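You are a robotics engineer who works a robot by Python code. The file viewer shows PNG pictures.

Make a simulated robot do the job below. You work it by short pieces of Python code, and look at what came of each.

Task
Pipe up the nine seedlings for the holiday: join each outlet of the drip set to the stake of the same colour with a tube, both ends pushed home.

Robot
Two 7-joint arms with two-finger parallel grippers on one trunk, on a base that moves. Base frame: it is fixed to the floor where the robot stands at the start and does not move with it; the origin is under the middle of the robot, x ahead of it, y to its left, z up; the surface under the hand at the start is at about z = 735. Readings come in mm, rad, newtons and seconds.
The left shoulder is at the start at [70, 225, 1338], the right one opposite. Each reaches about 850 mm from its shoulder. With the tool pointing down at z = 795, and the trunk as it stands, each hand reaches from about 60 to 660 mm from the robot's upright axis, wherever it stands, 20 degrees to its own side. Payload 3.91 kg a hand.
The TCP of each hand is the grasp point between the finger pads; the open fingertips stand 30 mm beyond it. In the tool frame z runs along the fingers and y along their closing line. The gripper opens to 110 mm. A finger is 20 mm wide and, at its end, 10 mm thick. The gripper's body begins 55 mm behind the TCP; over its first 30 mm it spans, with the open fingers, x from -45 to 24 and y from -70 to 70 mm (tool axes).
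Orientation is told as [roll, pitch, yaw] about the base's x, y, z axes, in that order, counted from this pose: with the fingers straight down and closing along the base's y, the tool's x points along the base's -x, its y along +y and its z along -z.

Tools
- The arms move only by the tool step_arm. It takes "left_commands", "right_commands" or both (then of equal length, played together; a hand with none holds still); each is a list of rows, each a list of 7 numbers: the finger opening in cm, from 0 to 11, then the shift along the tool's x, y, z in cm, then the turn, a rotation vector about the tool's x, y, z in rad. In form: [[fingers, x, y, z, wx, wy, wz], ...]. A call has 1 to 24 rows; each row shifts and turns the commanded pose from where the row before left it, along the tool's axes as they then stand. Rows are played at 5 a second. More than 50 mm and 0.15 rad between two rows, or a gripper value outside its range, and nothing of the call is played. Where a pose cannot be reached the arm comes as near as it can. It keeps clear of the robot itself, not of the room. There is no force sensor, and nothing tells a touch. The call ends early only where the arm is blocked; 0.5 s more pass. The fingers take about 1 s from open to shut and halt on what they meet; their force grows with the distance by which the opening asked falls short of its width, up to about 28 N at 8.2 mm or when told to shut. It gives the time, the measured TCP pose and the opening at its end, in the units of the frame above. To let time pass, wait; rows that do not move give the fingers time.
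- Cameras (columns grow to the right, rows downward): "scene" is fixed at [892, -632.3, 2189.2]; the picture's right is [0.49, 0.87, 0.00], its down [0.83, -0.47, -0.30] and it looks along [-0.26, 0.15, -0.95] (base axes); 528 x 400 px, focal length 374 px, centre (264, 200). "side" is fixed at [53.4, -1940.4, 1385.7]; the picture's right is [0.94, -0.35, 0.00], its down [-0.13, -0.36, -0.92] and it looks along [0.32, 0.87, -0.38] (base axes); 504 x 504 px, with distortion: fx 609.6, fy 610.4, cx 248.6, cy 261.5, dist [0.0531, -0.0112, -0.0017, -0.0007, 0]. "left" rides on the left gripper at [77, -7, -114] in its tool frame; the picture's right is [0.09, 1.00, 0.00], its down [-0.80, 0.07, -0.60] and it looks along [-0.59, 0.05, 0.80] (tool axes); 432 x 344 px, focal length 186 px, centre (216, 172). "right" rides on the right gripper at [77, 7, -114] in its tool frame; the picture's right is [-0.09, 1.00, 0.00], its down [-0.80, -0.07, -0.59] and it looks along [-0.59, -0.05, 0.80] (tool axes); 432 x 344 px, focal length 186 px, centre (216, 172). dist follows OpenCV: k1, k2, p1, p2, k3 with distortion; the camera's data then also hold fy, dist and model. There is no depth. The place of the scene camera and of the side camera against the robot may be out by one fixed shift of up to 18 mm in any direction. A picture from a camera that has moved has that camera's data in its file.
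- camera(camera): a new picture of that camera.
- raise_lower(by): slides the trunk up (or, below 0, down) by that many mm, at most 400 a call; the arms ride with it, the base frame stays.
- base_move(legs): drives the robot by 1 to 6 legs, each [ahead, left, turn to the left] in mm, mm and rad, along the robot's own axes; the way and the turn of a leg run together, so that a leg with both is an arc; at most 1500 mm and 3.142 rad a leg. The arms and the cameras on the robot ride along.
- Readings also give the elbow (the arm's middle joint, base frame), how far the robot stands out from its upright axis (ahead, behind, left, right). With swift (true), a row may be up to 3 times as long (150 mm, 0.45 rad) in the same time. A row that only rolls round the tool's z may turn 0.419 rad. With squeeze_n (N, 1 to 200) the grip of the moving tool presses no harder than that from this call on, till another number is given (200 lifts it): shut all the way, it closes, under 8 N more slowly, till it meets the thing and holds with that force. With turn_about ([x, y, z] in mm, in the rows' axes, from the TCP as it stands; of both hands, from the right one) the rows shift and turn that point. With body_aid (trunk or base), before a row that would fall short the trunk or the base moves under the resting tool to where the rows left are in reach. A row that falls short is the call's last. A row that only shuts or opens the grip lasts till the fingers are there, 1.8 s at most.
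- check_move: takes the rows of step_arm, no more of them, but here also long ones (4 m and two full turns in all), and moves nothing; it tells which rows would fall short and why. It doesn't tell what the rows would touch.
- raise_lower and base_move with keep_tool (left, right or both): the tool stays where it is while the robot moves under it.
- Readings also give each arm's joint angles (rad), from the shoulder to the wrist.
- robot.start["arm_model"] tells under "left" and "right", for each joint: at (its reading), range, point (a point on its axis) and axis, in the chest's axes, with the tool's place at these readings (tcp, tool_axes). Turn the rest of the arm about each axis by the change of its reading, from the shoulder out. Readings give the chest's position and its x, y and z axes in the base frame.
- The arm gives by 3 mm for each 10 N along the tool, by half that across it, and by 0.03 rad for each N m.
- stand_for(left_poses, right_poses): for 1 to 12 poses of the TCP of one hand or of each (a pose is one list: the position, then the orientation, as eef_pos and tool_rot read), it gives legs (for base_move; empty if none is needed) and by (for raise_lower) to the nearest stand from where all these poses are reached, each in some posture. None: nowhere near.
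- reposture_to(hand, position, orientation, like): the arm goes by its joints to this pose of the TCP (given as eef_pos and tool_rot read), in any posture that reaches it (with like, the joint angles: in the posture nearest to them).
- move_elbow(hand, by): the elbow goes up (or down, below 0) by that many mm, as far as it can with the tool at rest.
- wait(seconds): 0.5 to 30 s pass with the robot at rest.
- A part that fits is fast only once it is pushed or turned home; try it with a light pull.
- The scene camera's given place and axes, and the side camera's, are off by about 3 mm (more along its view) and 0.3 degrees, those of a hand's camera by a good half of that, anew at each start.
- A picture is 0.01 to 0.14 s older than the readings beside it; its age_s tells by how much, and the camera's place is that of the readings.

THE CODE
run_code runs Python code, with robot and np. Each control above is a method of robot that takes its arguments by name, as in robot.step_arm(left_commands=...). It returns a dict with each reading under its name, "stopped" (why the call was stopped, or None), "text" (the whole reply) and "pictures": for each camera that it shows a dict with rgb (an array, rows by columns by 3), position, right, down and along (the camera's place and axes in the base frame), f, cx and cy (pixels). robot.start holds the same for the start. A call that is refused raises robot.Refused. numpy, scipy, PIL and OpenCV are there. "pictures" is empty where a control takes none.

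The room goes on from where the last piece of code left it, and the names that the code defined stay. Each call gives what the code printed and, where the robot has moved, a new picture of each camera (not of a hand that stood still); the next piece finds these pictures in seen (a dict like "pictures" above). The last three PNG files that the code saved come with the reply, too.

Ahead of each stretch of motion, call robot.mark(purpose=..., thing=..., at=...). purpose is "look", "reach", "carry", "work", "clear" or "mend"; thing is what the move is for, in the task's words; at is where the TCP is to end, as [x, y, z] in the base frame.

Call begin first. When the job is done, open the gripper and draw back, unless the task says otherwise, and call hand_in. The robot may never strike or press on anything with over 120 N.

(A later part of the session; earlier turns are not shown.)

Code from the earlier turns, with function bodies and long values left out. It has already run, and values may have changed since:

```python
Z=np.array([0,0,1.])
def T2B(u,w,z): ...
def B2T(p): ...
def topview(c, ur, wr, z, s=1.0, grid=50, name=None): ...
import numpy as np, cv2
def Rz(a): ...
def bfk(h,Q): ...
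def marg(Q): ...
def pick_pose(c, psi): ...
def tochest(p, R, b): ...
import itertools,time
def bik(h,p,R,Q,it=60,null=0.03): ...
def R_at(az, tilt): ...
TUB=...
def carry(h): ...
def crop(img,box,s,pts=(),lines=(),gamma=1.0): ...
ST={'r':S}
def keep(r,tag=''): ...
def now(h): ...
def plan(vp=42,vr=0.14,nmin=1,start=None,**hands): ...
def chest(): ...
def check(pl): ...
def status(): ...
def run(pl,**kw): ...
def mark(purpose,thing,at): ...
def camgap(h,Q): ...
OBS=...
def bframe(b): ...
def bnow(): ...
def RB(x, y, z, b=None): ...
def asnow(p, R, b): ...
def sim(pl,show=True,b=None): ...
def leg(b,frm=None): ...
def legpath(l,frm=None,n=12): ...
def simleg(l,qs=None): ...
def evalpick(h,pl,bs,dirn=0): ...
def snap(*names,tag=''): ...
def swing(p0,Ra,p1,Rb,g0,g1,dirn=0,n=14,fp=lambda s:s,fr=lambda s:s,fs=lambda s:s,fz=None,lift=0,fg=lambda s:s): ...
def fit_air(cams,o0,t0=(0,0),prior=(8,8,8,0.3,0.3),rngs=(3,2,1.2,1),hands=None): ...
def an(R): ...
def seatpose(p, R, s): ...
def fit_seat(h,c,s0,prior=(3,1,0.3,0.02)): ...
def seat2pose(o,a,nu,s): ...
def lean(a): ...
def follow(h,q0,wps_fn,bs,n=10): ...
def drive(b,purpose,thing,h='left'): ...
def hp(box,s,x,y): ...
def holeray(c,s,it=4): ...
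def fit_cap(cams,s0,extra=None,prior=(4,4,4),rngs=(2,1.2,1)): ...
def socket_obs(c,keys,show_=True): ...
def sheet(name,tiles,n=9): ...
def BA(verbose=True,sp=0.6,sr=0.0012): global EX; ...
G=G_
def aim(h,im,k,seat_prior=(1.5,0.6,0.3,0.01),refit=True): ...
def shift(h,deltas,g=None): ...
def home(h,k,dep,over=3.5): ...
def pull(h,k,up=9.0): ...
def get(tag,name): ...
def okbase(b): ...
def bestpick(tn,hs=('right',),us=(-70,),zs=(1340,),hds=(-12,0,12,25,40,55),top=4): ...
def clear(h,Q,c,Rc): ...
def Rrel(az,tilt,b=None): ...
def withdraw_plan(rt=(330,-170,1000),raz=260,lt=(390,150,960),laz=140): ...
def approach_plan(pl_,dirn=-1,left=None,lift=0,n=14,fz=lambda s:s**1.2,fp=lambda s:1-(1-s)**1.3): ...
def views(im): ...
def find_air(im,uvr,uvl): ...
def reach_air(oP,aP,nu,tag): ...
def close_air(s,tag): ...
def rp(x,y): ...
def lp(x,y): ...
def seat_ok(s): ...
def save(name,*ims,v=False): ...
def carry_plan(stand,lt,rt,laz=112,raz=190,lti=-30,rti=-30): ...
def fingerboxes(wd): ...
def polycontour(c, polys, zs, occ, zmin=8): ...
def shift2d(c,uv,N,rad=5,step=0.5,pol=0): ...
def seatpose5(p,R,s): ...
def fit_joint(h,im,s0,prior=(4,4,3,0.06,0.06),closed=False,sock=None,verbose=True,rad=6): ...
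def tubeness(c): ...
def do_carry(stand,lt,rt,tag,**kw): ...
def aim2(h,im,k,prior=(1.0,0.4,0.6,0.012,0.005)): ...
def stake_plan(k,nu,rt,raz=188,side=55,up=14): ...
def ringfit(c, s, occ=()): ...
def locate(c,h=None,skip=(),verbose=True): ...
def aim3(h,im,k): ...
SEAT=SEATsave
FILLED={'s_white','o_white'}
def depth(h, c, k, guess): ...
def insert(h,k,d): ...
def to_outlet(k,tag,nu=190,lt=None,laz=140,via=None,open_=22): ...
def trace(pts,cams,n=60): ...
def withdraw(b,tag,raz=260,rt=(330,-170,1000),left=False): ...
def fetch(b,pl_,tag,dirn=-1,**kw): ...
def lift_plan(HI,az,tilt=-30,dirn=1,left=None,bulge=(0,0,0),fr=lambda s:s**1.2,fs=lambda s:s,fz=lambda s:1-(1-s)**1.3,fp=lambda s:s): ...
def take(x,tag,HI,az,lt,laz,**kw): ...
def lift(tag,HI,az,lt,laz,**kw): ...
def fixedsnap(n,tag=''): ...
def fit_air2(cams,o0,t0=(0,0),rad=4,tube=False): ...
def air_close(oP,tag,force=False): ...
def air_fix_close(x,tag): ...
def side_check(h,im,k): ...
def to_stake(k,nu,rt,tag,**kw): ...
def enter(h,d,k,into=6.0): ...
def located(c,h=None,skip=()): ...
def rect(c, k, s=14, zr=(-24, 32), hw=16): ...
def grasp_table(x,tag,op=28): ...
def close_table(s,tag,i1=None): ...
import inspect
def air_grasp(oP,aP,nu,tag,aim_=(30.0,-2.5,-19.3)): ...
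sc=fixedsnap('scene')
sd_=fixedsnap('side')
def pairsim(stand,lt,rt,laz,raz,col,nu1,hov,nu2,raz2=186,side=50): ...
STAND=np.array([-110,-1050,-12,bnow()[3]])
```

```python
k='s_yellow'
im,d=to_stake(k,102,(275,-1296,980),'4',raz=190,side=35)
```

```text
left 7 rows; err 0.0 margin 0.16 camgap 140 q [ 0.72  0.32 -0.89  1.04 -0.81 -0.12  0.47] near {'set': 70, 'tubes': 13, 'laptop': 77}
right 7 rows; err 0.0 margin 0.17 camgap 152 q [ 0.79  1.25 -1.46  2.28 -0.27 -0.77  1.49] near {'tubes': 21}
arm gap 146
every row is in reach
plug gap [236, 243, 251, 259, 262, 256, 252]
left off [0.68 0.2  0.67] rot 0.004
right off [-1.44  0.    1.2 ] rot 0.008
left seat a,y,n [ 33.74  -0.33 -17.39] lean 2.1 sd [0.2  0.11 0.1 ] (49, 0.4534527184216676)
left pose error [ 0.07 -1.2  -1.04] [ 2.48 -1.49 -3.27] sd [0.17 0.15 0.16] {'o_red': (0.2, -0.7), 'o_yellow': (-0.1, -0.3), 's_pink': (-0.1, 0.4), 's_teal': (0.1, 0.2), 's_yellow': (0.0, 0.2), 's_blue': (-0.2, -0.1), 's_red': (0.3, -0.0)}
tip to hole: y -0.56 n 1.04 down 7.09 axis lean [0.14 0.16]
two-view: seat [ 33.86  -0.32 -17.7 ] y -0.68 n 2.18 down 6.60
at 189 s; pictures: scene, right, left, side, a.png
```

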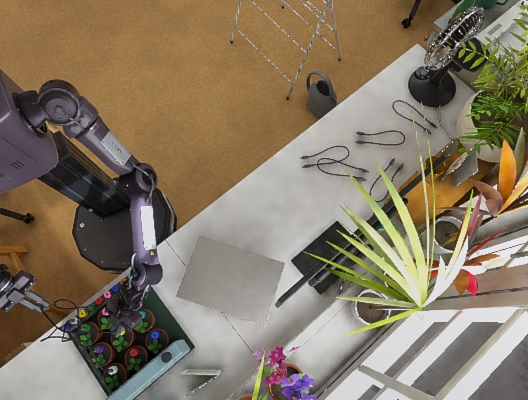

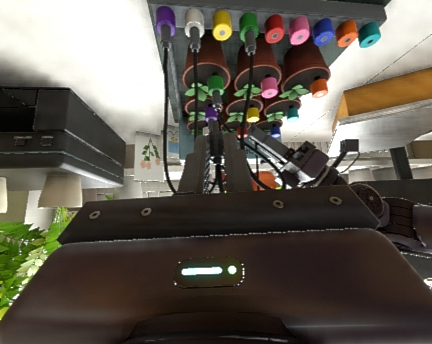

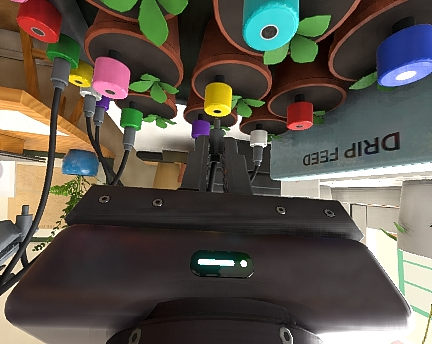

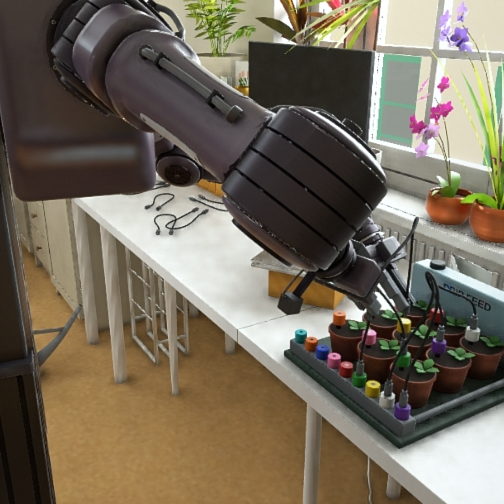

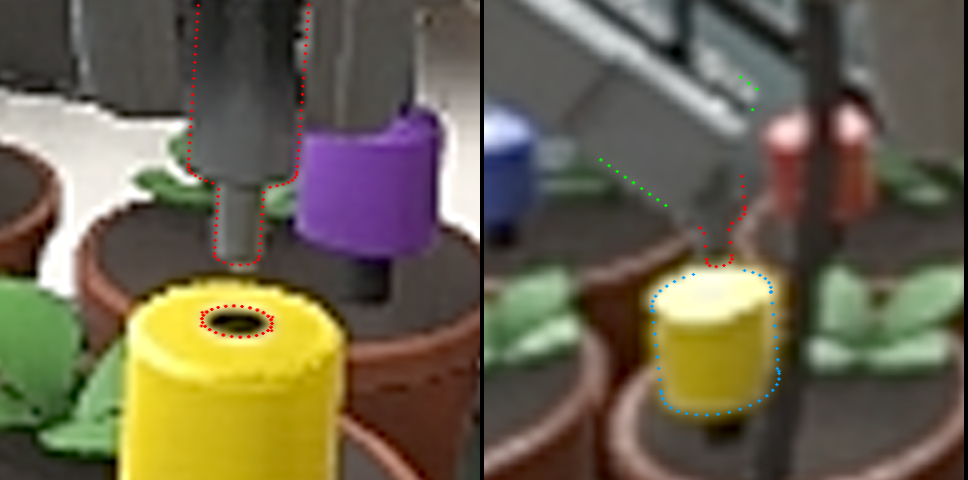

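```python
F=an(now('left')[1]); d=d+F[:,2]*[1,1,0]*0.35
okk,T=insert('left',k,d); save('a.png',*T); print(okk)
```

```text
left off [-0.38 -0.52  2.59] rot 0.003
depth 4.4 (sd 0.2, 5 sockets) y -0.0 n 0.3
left off [ 0.7  -0.64  3.6 ] rot 0.002
depth 9.9 (sd 0.2, 4 sockets) y -0.1 n -0.1
left off [-0.78 -0.36 -5.3 ] rot 0.011
True
at 193 s; pictures: scene, left, side, a.png
```

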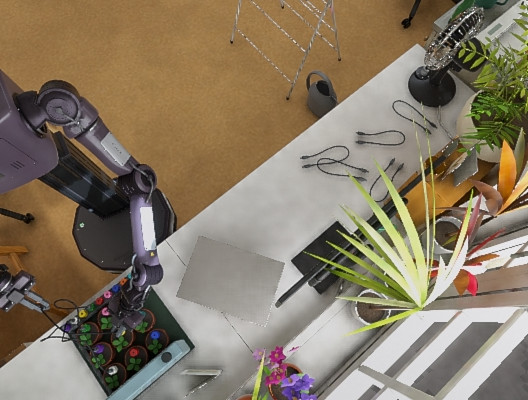

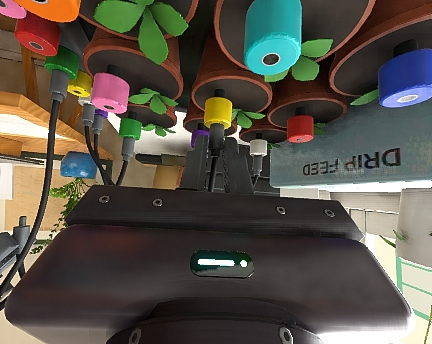

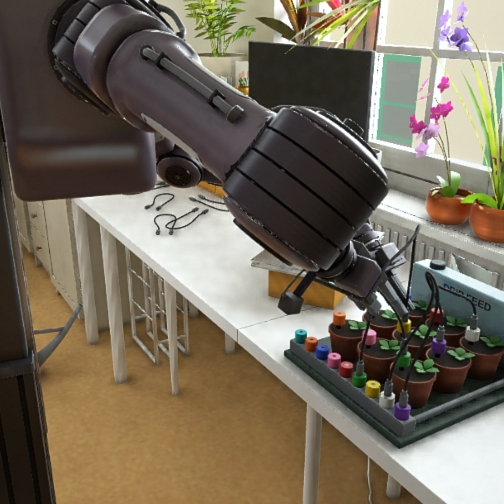

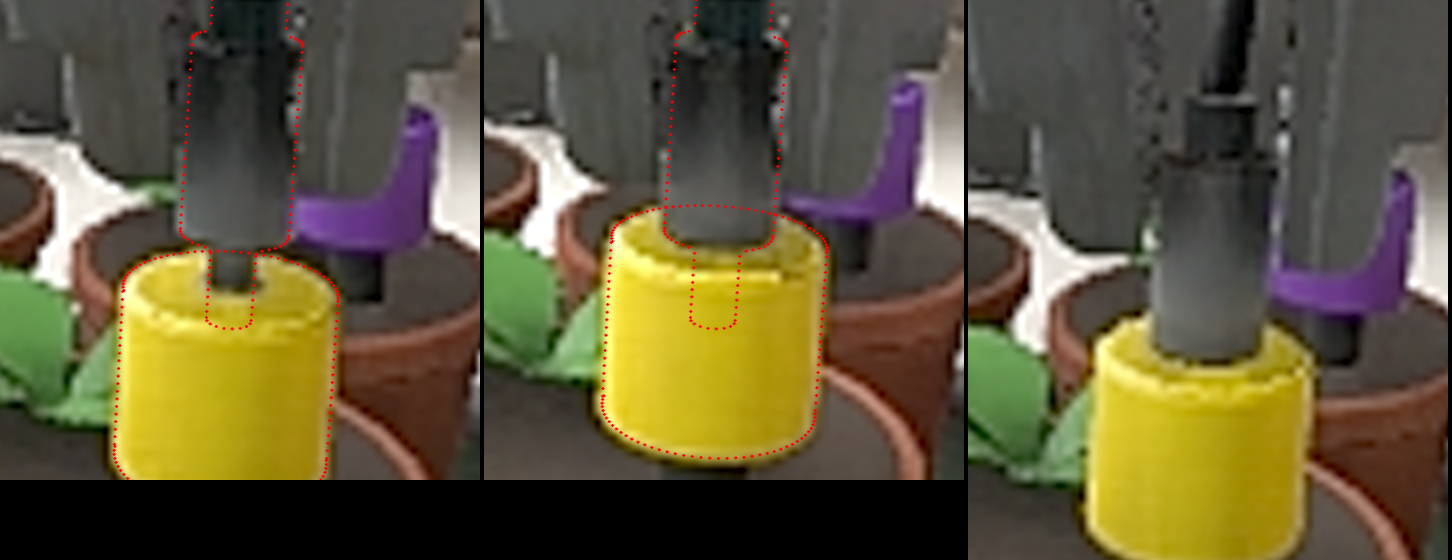

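```python
k='o_yellow'
im,d=to_outlet(k,'4',nu=184,via=(-30,-6,5))
```

```text
left width 21.7 None
left 10 rows; err 0.0 margin 0.27 camgap 150 q [-0.01  1.22 -0.72  2.25 -0.28 -0.46  0.99] near {'set': 63, 'tubes': 31, 'laptop': 68}
right 10 rows; err 0.0 margin 0.25 camgap 142 q [ 0.4   0.86 -1.36  1.8   0.24 -0.7   1.05] near {'set': 25, 'tubes': -15}
arm gap 167
every row is in reach
left off [-1.52 -0.92  0.1 ] rot 0.004
right off [ 1.58  0.87 -0.24] rot 0.007
right seat a,y,n [ 33.26   0.34 -22.79] lean 0.2 sd [0.23 0.16 0.1 ] (43, 0.5033518906130179)
right pose error [-0.39 -0.49 -0.42] [0.37 0.13 0.06] sd [0.44 0.37 0.31] {'o_orange': (0.1, 0.0), 'o_blue': (-0.2, 0.0), 'o_pink': (0.8, -0.2), 'o_red': (-0.5, 0.1), 'o_yellow': (0.1, -0.2)}
tip to hole: y -0.22 n 1.01 down 6.22 axis lean [-0.28  0.05]
at 198 s; pictures: scene, right, left, side, a.png
```

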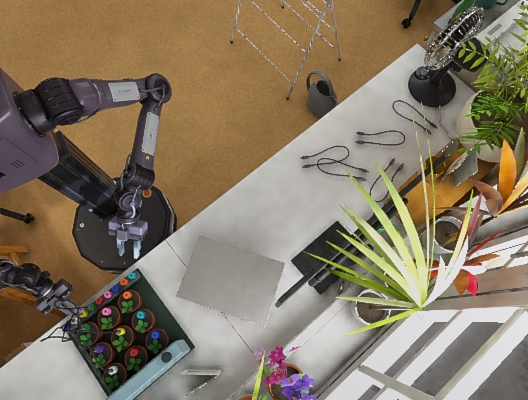

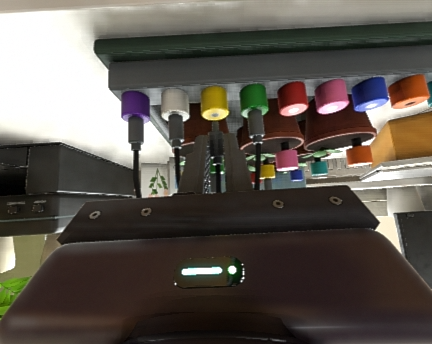

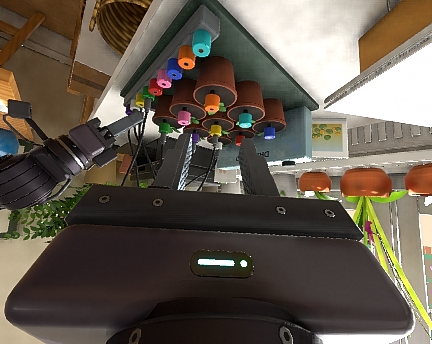

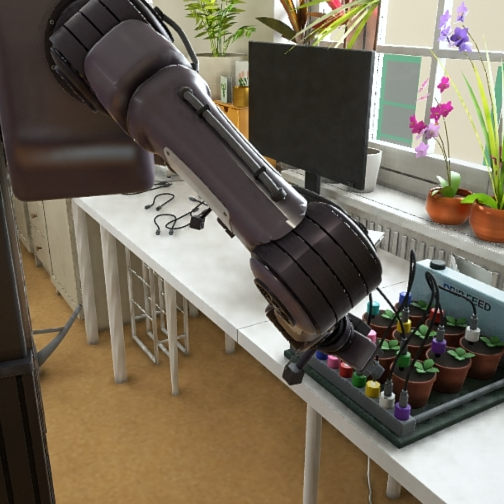

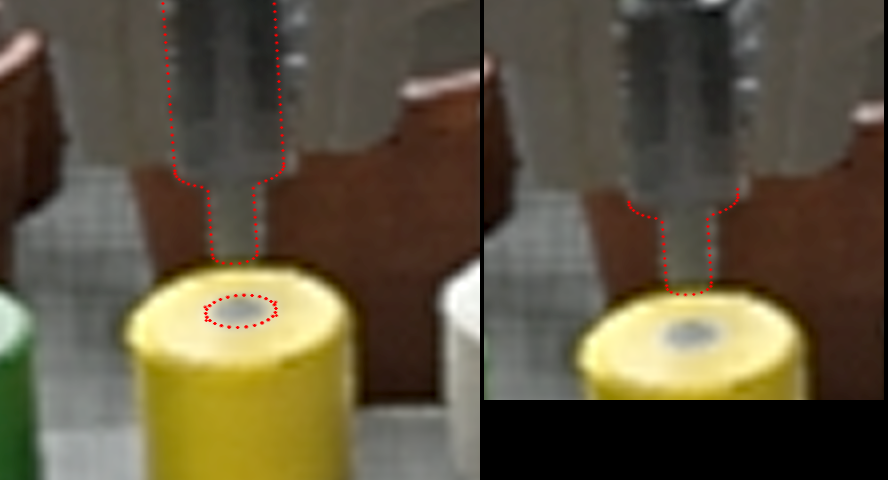

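```python
okk,T=insert('right',k,d); c=get('pull','right'); T.append(rect(located(c),k)); save('a.png',*T); print(okk)
```

```text
right off [-1.31 -0.11  3.42] rot 0.005
depth 3.4 (sd 0.4, 3 sockets) y -0.2 n -0.5
right off [1.36 0.76 2.05] rot 0.009
depth 10.3 (sd 0.4, 3 sockets) y -0.7 n 0.3
right off [ 0.49 -0.09 -8.7 ] rot 0.019
True
at 201 s; pictures: scene, right, side, a.png
```

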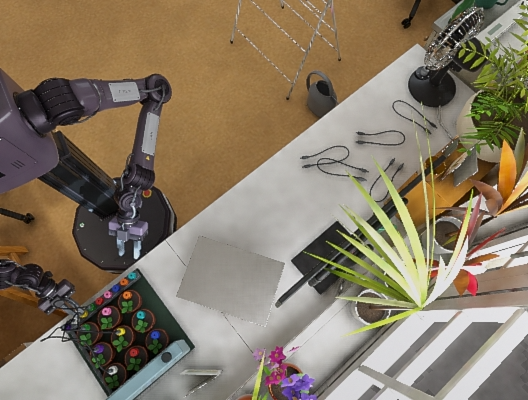

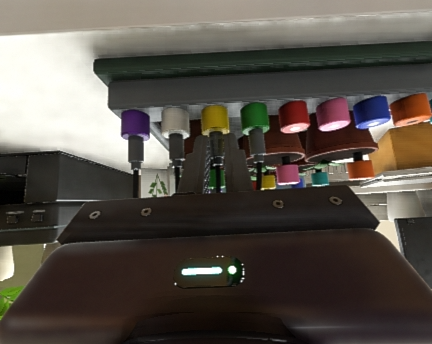

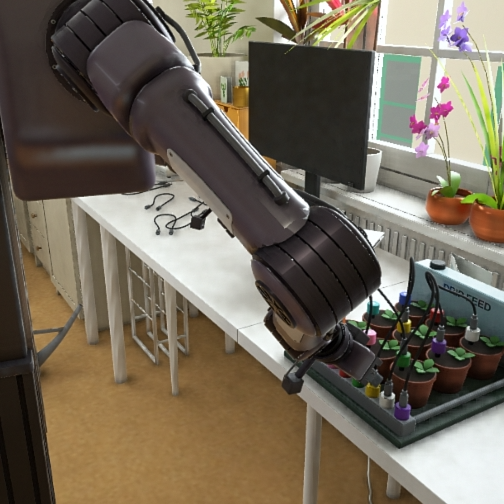

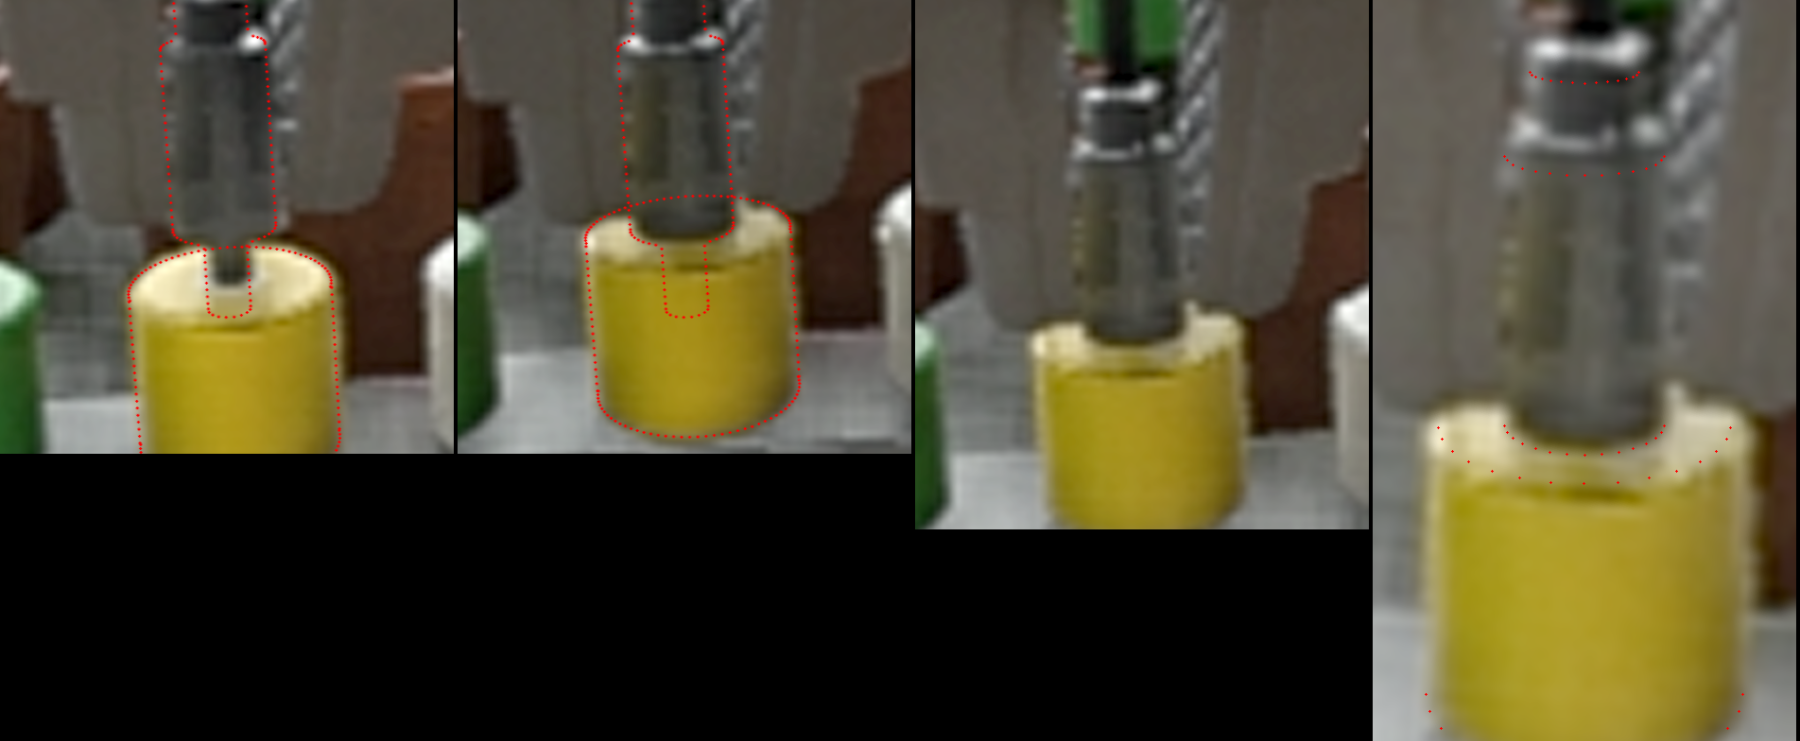

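```python
cw=located(c); save('a.png',*[rect(cw,q) for q in ('o_green','o_yellow','o_white','o_purple')])
print(TUB)
for tn in ('T4','T2','T6'):
    bestpick(tn,us=(-70,0),zs=(1337,),hds=(-12,0,12,25,40,55,70,85))
sc=fixedsnap('scene'); 
tv=topview(sc,(280,760),(-380,380),741,s=2.0,grid=50)
print(type(tv))
save('b.png',np.asarray(tv))
```

```text
{'T1': ((np.float64(395.226393785015), np.float64(73.92128274348023), 77), (np.float64(356.6906128937303), np.float64(87.61893477514772), 73)), 'T2': ((np.float64(475.1104732881426), np.float64(-9.441800142643794), -136), (np.float64(445.96207567760473), np.float64(19.03372790319994), -137)), 'T3': ((np.float64(618.5958308947215), np.float64(288.71706353987906), 5), (np.float64(621.1644487528727), np.float64(248.06356450001917), -3)), 'T4': ((np.float64(411.06104612869433), np.float64(-258.76737657590536), -118), (np.float64(375.63214867938893), np.float64(-239.24627399554313), -118)), 'T5': ((np.float64(575.9708808152764), np.float64(-87.96353974077613), 30), (np.float64(598.0977940159061), np.float64(-122.52464362876981), 35)), 'T6': ((np.float64(665.2687544316458), np.float64(36.62694580739193), 98), (np.float64(624.5639371327419), np.float64(28.998271432606046), 100)), 'T7': ((np.float64(380.02948992732473), np.float64(-345.68860240592227), 125), (np.float64(347.0581365391715), np.float64(-368.91650607270304), 124)), 'T8': ((np.float64(362.64058679672485), np.float64(-474.4137923718929), np.float64(163.28744306081933)), (np.float64(354.46343479573295), np.float64(-508.1162187608166), np.float64(157.46702308963884))), 'T9': ((np.float64(554.9063949931586), np.float64(-421.9953894639366), 86), (np.float64(515.1240963277165), np.float64(-416.68179095646394), 88))}
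T4 0 right -1 [((-70, -300, 85, 1337), 0.35), ((0, -300, 85, 1337), 0.34), ((0, -370, 85, 1337), 0.34), ((0, -160, 70, 1337), 0.33)] [ 0.73  1.08 -1.98  1.04 -1.11  0.48  1.88]
T4 1 right -1 [((-70, -300, 85, 1337), 0.36), ((0, -300, 85, 1337), 0.36), ((0, -370, 85, 1337), 0.34), ((0, -160, 70, 1337), 0.33)] [ 0.77  1.07 -1.98  1.14 -1.11  0.44  1.99]
T2 0 right -1 [((0, -90, 85, 1337), 0.37), ((0, -160, 85, 1337), 0.34), ((0, -20, 85, 1337), 0.32), ((0, -20, 70, 1337), 0.32)] [ 0.74  1.04 -2.02  0.89 -1.05  0.77  2.06]
T2 1 right -1 [((0, -90, 85, 1337), 0.37), ((0, -160, 85, 1337), 0.36), ((0, -20, 85, 1337), 0.33), ((0, -20, 70, 1337), 0.32)] [ 0.78  1.03 -2.    0.96 -1.05  0.73  2.15]
T6 1 right 1 [((0, -440, 85, 1337), 0.05), ((-70, -580, -12, 1337), -1.0), ((-70, -580, 12, 1337), -1.0), ((-70, -580, 0, 1337), -1.0)] [ 0.59  0.68 -1.34  0.08 -0.    0.8  -1.94]
<class 'numpy.ndarray'>
at 201 s; pictures: a.png, b.png
```

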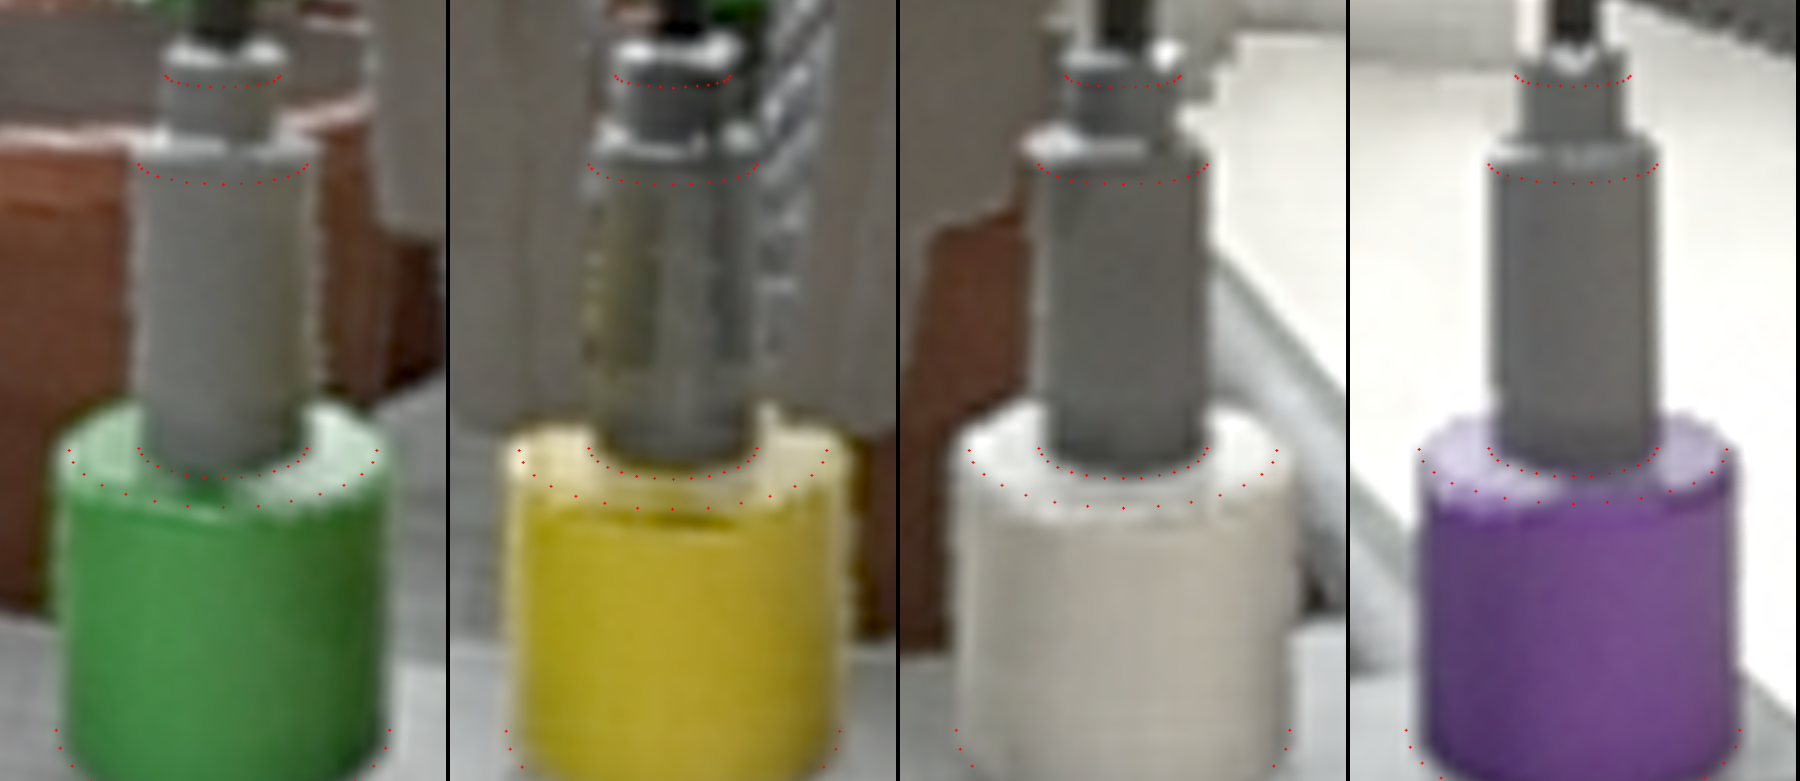

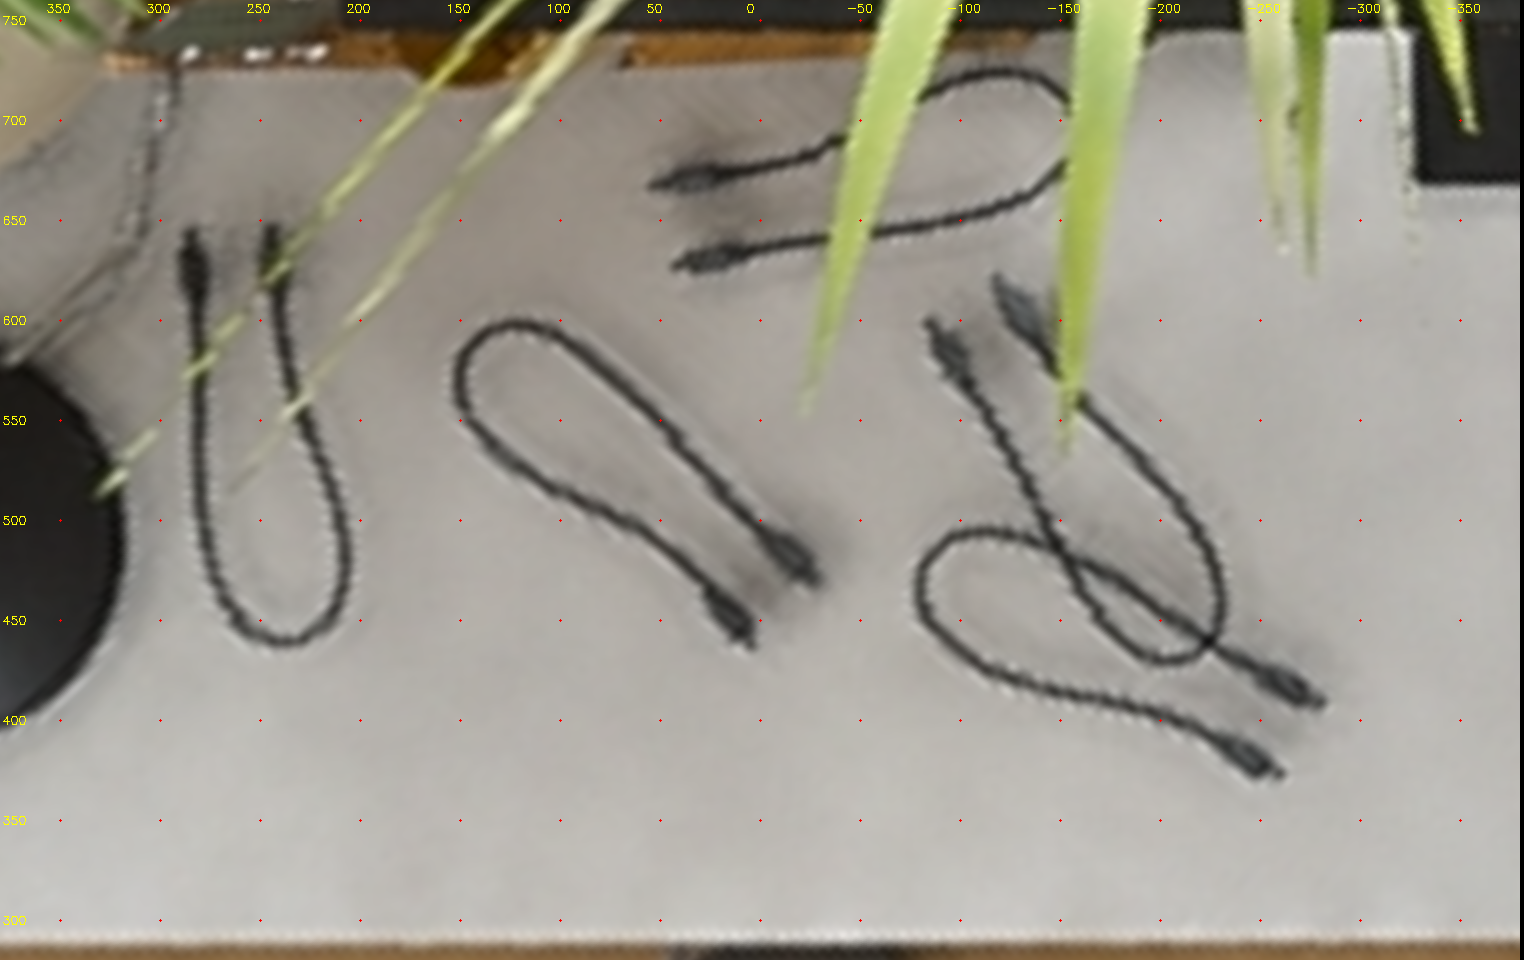

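```python
def simchain(h,q0,seq,b,step=1):
    Q=np.array(q0,float)[None]; L=[];E=[]
    for p,R,*_ in seq:
        pc,Rc_=tochest(p,R,b); Q,e,ps=bik(h,pc[None],Rc_[None],Q,10,0.01); L.append(Q[0].copy()); E.append(e[0])
    L=np.array(L); c,Rc=bframe(b); cl_=clear(h,L,c,Rc)
    return L,'err %.1f marg %.2f camgap %.0f q %s near %s'%(max(E),marg(L).min(),camgap(h,L).min(),np.round(L[-1],2),{k:int(v.min()) for k,v in cl_.items() if v.min()<70 and k!='table'})
def trypick(b,plug,HIr,azr,rt=(310,-195,1015),raz=265,d1=-1,d2=1,q0=None,lrel=136):
    b=np.array(b,float); bn=bnow()
    if q0 is None:
        p,R=now('right'); L,t=simchain('right',ST['r']['right_joint angles'],swing(p,R,RB(*rt),Rrel(raz,-40),0,0,n=12),bn); q0=L[-1]
    p0,R0_=RB(*rt,b=b),Rrel(raz,-40,b=b)
    pk,Rk=pick_pose(T2B(plug[0],plug[1],741.5),plug[2]); pre=pk+Z*30
    L,t=simchain('right',q0,swing(p0,R0_,pre,Rk,0,0,dirn=d1,n=20,fz=lambda s:s**1.6,fp=lambda s:1-(1-s)**1.3)+[(pk,Rk,0)],b); print(' appr',t)
    HI=RB(*HIr,b=b); L,t=simchain('right',L[-1],swing(pk+Z*25,Rk,HI,Rrel(azr,-30,b=b),0,0,dirn=d2,n=20,fr=lambda s:s**1.2,fz=lambda s:1-(1-s)**1.3),b); print(' lift',t,'HI',B2T(HI).round())
    return L
for b in ([-70,-300,80,1337],[-40,-260,72,1337],[-20,-330,75,1337]):
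    for raz in (265,200):
        print(b,raz); trypick(b,TUB['T4'][0],(470,-260,1120),245,raz=raz,d1=0,d2=0)
```

```text
[-70, -300, 80, 1337] 265
 appr err 0.0 marg 0.01 camgap 147 q [ 0.55  0.99 -1.49  0.87 -1.4   0.2   1.67] near {}
 lift err 0.0 marg 0.05 camgap 149 q [ 1.8   1.34 -1.78  1.97 -1.09  0.29  1.14] near {} HI [ 268.  118. 1120.]
[-70, -300, 80, 1337] 200
 appr err 82.6 marg 0.01 camgap 148 q [ 0.55  0.99 -1.5   0.88 -1.4   0.2   1.67] near {}
 lift err 0.0 marg 0.06 camgap 149 q [ 1.8   1.34 -1.78  1.97 -1.09  0.29  1.14] near {} HI [ 268.  118. 1120.]
[-40, -260, 72, 1337] 265
 appr err 0.0 marg 0.05 camgap 150 q [ 0.71  0.96 -1.73  1.07 -1.34  0.19  1.81] near {}
 lift err 0.0 marg 0.10 camgap 150 q [ 1.8   1.34 -1.79  1.97 -1.09  0.3   1.14] near {'leaves': 64} HI [ 353.  107. 1120.]
[-40, -260, 72, 1337] 200
 appr err 82.7 marg 0.01 camgap 149 q [ 0.63  0.96 -1.57  1.04 -1.39  0.11  1.77] near {}
 lift err 0.0 marg 0.05 camgap 149 q [ 1.8   1.34 -1.79  1.97 -1.09  0.3   1.14] near {'leaves': 64} HI [ 353.  107. 1120.]
[-20, -330, 75, 1337] 265
 appr err 0.0 marg 0.11 camgap 148 q [ 0.93  0.84 -2.06  1.05 -1.23  0.42  1.98] near {'leaves': 48}
 lift err 0.0 marg 0.18 camgap 149 q [ 1.8   1.34 -1.79  1.97 -1.09  0.3   1.14] near {'leaves': 43} HI [ 353.   57. 1120.]
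[-20, -330, 75, 1337] 200
 appr err 79.1 marg 0.01 camgap 147 q [ 0.76  0.86 -1.72  0.98 -1.39  0.24  1.86] near {'leaves': 50}
 lift err 0.0 marg 0.06 camgap 148 q [ 1.8   1.34 -1.79  1.97 -1.09  0.3   1.14] near {'leaves': 43} HI [ 353.   57. 1120.]
at 201 s; pictures: none, as the robot has not moved
```

```python
def gridpick(plug,bs,rt=(310,-195,1015),raz=265,d1=0,top=8,null=0.02,minc=50):
    bs=[np.array(b,float) for b in bs if okbase(b)]; bn=bnow()
    p,R=now('right'); L,t=simchain('right',ST['r']['right_joint angles'],swing(p,R,RB(*rt),Rrel(raz,-40),0,0,n=12),bn); Q=np.tile(L[-1],(len(bs),1))
    pk,Rk=pick_pose(T2B(plug[0],plug[1],741.5),plug[2]); pre=pk+Z*30
    W_=[[tochest(p_,R_,b) for p_,R_,_ in swing(RB(*rt,b=b)+Z*(b[3]-bn[3]),Rrel(raz,-40,b=b),pre,Rk,0,0,dirn=d1,n=16,fz=lambda s:s**1.6,fp=lambda s:1-(1-s)**1.3)+[(pk,Rk,0)]] for b in bs]
    mm=np.full(len(bs),9.); LL=[]
    for i in range(17):
        Q,e,ps=bik('right',np.array([w[i][0] for w in W_]),np.array([w[i][1] for w in W_]),Q,8,null); LL.append(Q.copy())
        mm=np.minimum(mm,np.where((e<2)&(camgap('right',Q)>72),marg(Q),-1))
    LL=np.array(LL); n_=0
    for j in np.argsort(-mm):
        if mm[j]<0 or n_>=top: break
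        cl_=clear('right',LL[:,j],*bframe(bs[j])); nr={k:int(v.min()) for k,v in cl_.items() if v.min()<90 and k!='table'}
        if min(list(nr.values())+[99])<minc: continue
        print(bs[j],'marg %.2f'%mm[j],LL[-1,j].round(2),nr); n_+=1
gridpick(TUB['T4'][0],list(itertools.product((-100,-60,-20),np.arange(-560,-20,60),(55,65,75,85,95),(1337,))),top=14)
```

```text
[-100. -320.   95. 1337.] marg 0.21 [ 0.29  1.13 -1.49  0.82 -1.2   0.5   1.67] {}
[ -60. -320.   95. 1337.] marg 0.21 [ 0.29  1.2  -1.5   1.06 -1.11  0.44  1.85] {}
[ -20. -380.   95. 1337.] marg 0.20 [ 0.44  1.13 -1.51  1.07 -1.21  0.39  1.93] {'leaves': 62}
[ -60. -140.   75. 1337.] marg 0.20 [ 0.22  1.2  -1.37  1.18 -1.19  0.1   1.68] {}
[-100. -200.   85. 1337.] marg 0.20 [ 0.22  1.2  -1.46  1.01 -1.12  0.34  1.66] {}
[ -20. -320.   95. 1337.] marg 0.20 [ 0.29  1.23 -1.51  1.23 -1.05  0.38  1.99] {'leaves': 62}
[-100.  -80.   75. 1337.] marg 0.20 [ 0.17  1.22 -1.46  1.04 -1.08  0.21  1.55] {}
[ -60. -200.   85. 1337.] marg 0.20 [ 0.22  1.24 -1.49  1.2  -1.06  0.28  1.81] {'leaves': 89}
[ -60. -260.   85. 1337.] marg 0.20 [ 0.31  1.16 -1.4   1.09 -1.23  0.24  1.77] {'leaves': 89}
[-100. -260.   95. 1337.] marg 0.20 [ 0.2   1.23 -1.59  1.   -0.96  0.54  1.8 ] {}
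[ -20. -140.   75. 1337.] marg 0.19 [ 0.25  1.22 -1.45  1.34 -1.12  0.08  1.82] {'leaves': 51}
[ -60.  -80.   75. 1337.] marg 0.19 [ 0.16  1.26 -1.49  1.22 -1.02  0.16  1.68] {}
[ -60. -260.   95. 1337.] marg 0.19 [ 0.17  1.27 -1.55  1.18 -0.92  0.45  1.92] {}
[-100. -140.   85. 1337.] marg 0.19 [ 0.14  1.25 -1.58  1.08 -0.93  0.39  1.72] {}
at 201 s; pictures: none, as the robot has not moved
```

```python
OBS['tubes']=((315,600),(-1370,-1175),(735,1025))
B5=np.array([-60,-265,82,bnow()[3]])
simleg(leg(B5))
im=withdraw(B5,'4',rt=(310,-195,1015),raz=265)
```

```text
left {'laptop': 100}
right {'table': 97, 'leaves': 85, 'set': 11, 'tubes': -48, 'laptop': -15}
leg [554.16 689.14   1.63] u range -60.0 86.0 end [ -60.   -264.99   82.   1338.6 ]
right width 22.4 None
right 12 rows; err 0.0 margin 0.10 camgap 143 q [ 0.69  1.59 -1.17  2.3  -0.72  0.22  0.72] near {'set': 20, 'tubes': 6}
arm gap 212
every row is in reach
left {'laptop': 97}
right {'leaves': 12, 'tubes': 5}
leg [554.89 688.91   1.63] u range -60.0 86.0 end [ -60.   -264.99   82.   1338.  ]
right off [-0.49 -1.22  0.3 ] rot 0.002
at 205 s; pictures: scene, right, side, a.png, b.png
```

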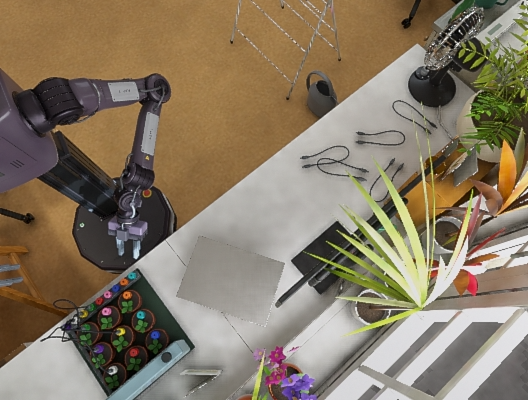

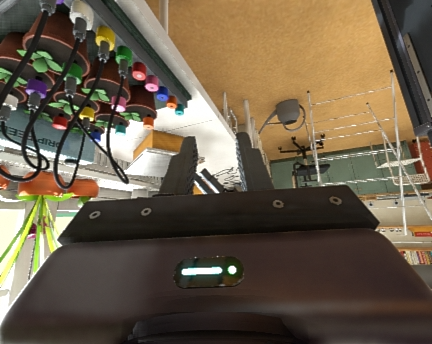

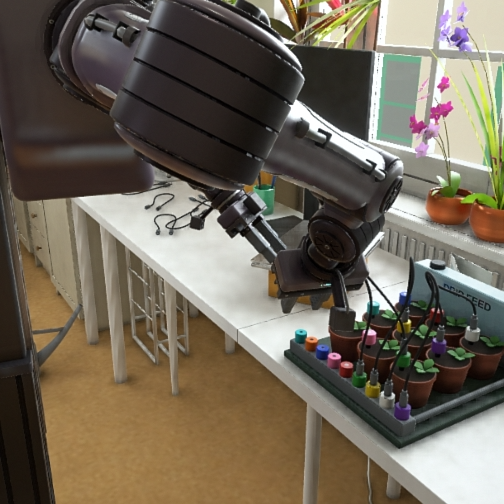

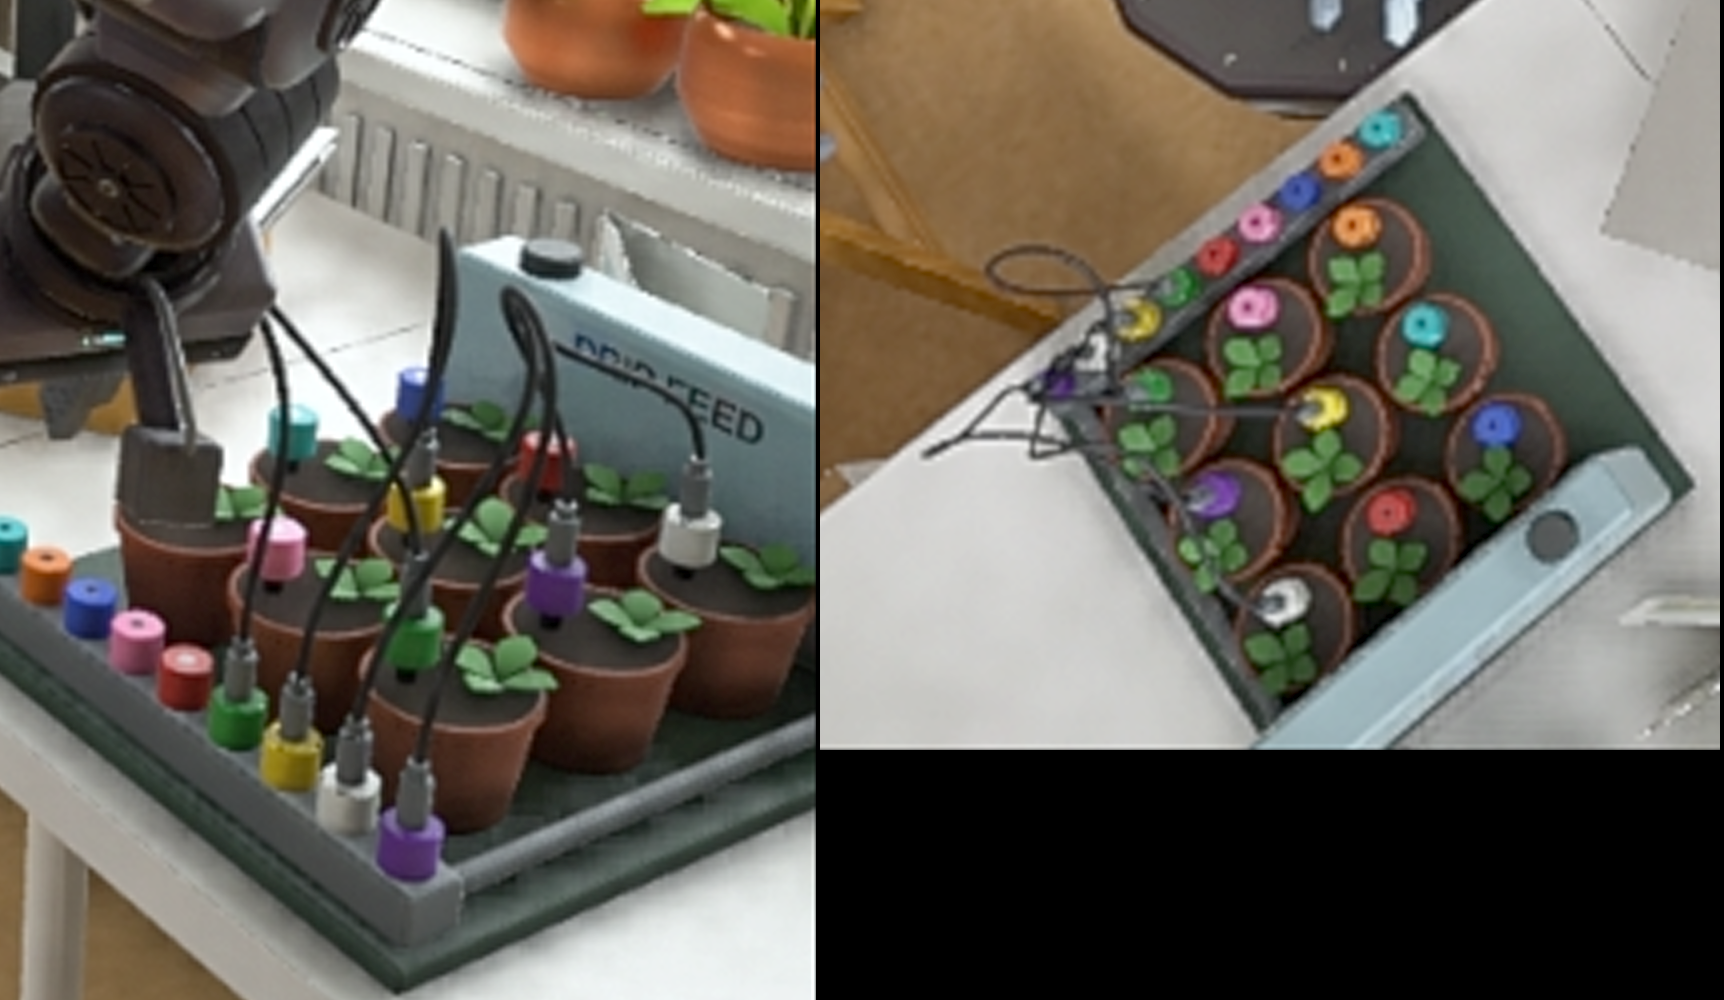

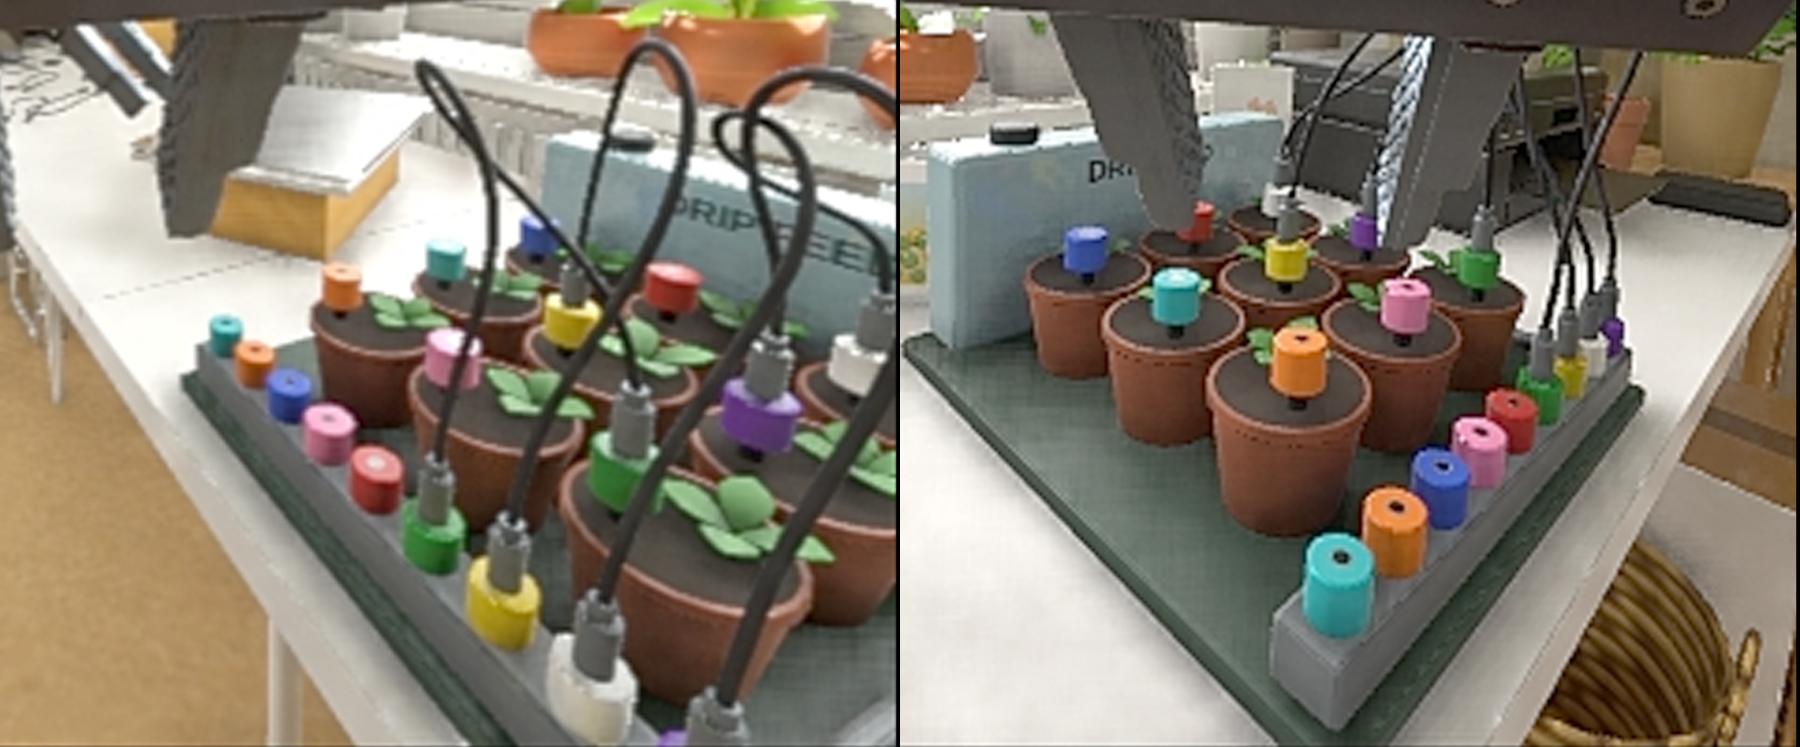

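```python
def simlegs(bs,qs=None):
    qs=qs or {h:ST['r'][h+'_joint angles'] for h in ('left','right')}
    frm=bnow(); ls=[]; nr={h:{} for h in qs}; us=[]
    for b in bs:
        b=np.array(list(b[:3])+[frm[3]],float); l=leg(b,frm); ls.append([float(v) for v in l])
        for bp in legpath(l,frm,n=16):
            us.append(bp[0])
            for h,q in qs.items():
                for k_,v in clear(h,np.array(q,float)[None],*bframe(bp)).items(): nr[h][k_]=min(nr[h].get(k_,999),int(v.min()))
        frm=b
    print('legs',np.round(ls,2).tolist(),'u',round(min(us)),round(max(us)),{h:{k_:v for k_,v in nr[h].items() if v<100} for h in nr})
    return ls
def drive2(bs,purpose,thing,h='left'):
    ls=simlegs(bs); b=bs[-1]; p,R=now(h); n=bnow(); at=T2B(b[0],b[1],0)+Rz(np.radians(b[2]-n[2]))@(p-T2B(n[0],n[1],0))
    mark(purpose,thing,at); r=keep(robot.base_move(legs=ls)); print(r['stopped']); status(); return r
status()
simlegs([(-100,-700,30),B5]); simlegs([(-90,-660,35),B5]); simlegs([(-100,-640,20),B5])
```

```text
left [ 304.95 -986.12  960.1 ] az,tilt [128.62 -45.09] w 41.9 q [-0.38  0.89 -0.23  2.24 -0.55 -0.52  0.79] elb [  -2.33 -611.44 1152.  ]
right [  158.2  -1306.52  1015.3 ] az,tilt [-106.16  -39.94] w 32.7 q [ 0.99  1.6  -1.48  2.32 -0.73  0.22  0.72] elb [ -128.79 -1584.71  1332.1 ]
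base [ -106.72 -1055.45] -11.3 chest [ -103.93 -1055.76  1338.  ] t 204.9
legs [[68.17, 356.2, 0.72], [396.47, 217.47, 0.91]] u -101 -28 {'left': {}, 'right': {'leaves': 71, 'tubes': 28}}
legs [[102.64, 392.97, 0.81], [362.55, 185.98, 0.82]] u -98 -33 {'left': {}, 'right': {'leaves': 74, 'tubes': 20}}
legs [[41.19, 418.03, 0.54], [332.59, 215.26, 1.08]] u -102 -26 {'left': {}, 'right': {'leaves': 73, 'tubes': 46}}
at 205 s; pictures: none, as the robot has not moved
```

```python
drive2([(-100,-640,20),B5],'reach','tube','right')
pl,pre=approach_plan(TUB['T4'][0],dirn=0,fz=lambda s:s**1.6); sim(pl); r=check(pl)
```

```text
legs [[41.19, 418.03, 0.54], [332.59, 215.26, 1.08]] u -102 -26 {'left': {}, 'right': {'leaves': 73, 'tubes': 46}}
None
left [-149.91  135.94  960.5 ] az,tilt [-138.12  -44.98] w 41.9 q [-0.38  0.89 -0.23  2.24 -0.55 -0.52  0.79] elb [-507.71 -188.4  1150.6 ]
right [ 177.61    8.93 1015.4 ] az,tilt [-12.83 -39.99] w 32.7 q [ 0.99  1.59 -1.48  2.32 -0.73  0.21  0.72] elb [ 474.26 -262.47 1334.  ]
base [ -52.83 -273.65] 82.2 chest [ -56.28 -267.01 1336.2 ] t 210.7
right 17 rows; err 0.0 margin 0.15 camgap 152 q [ 0.52  1.2  -1.53  1.2  -1.31  0.23  1.82] near {'table': 72, 'leaves': 85}
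arm gap 299
every row is in reach
at 211 s; pictures: scene, right, left, side
```

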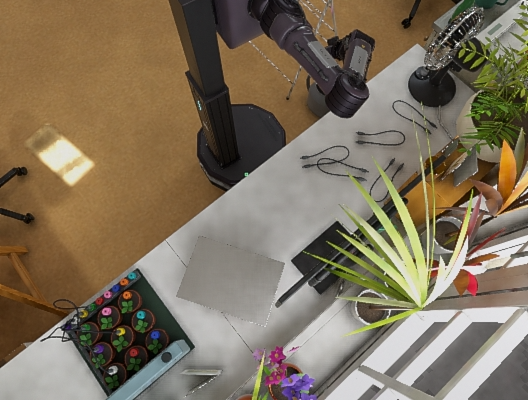

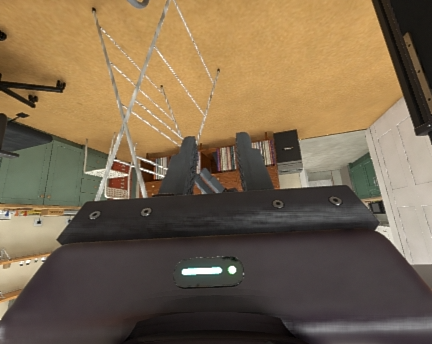

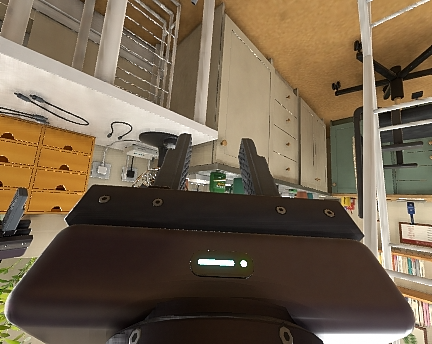

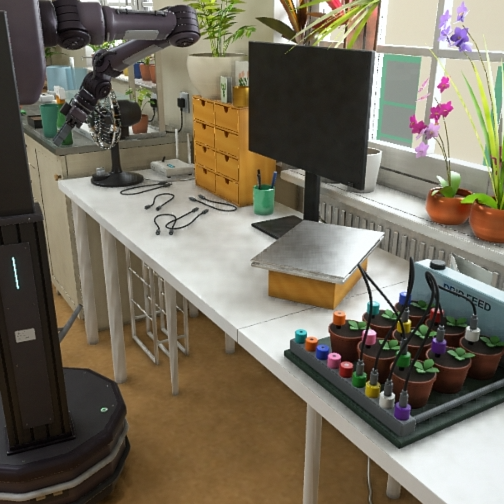

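```python
im=snap('right','left','scene',tag='rack')
save('a.png',crop(im['right']['rgb'],(40,0,260,230),4,gamma=0.8),crop(im['left']['rgb'],(290,0,432,344),3,gamma=0.8))
s0=robot.start['pictures']['scene']; s1=get('stand4','scene')
save('b.png',crop(s1['rgb'],(200,0,400,130),8,gamma=0.9))
print(B2T(im['left']['position']),B2T(im['right']['position']))
```

```text
[-248.43   37.91  987.79] [ 303.36  -26.47 1052.76]
at 211 s; pictures: a.png, b.png
```

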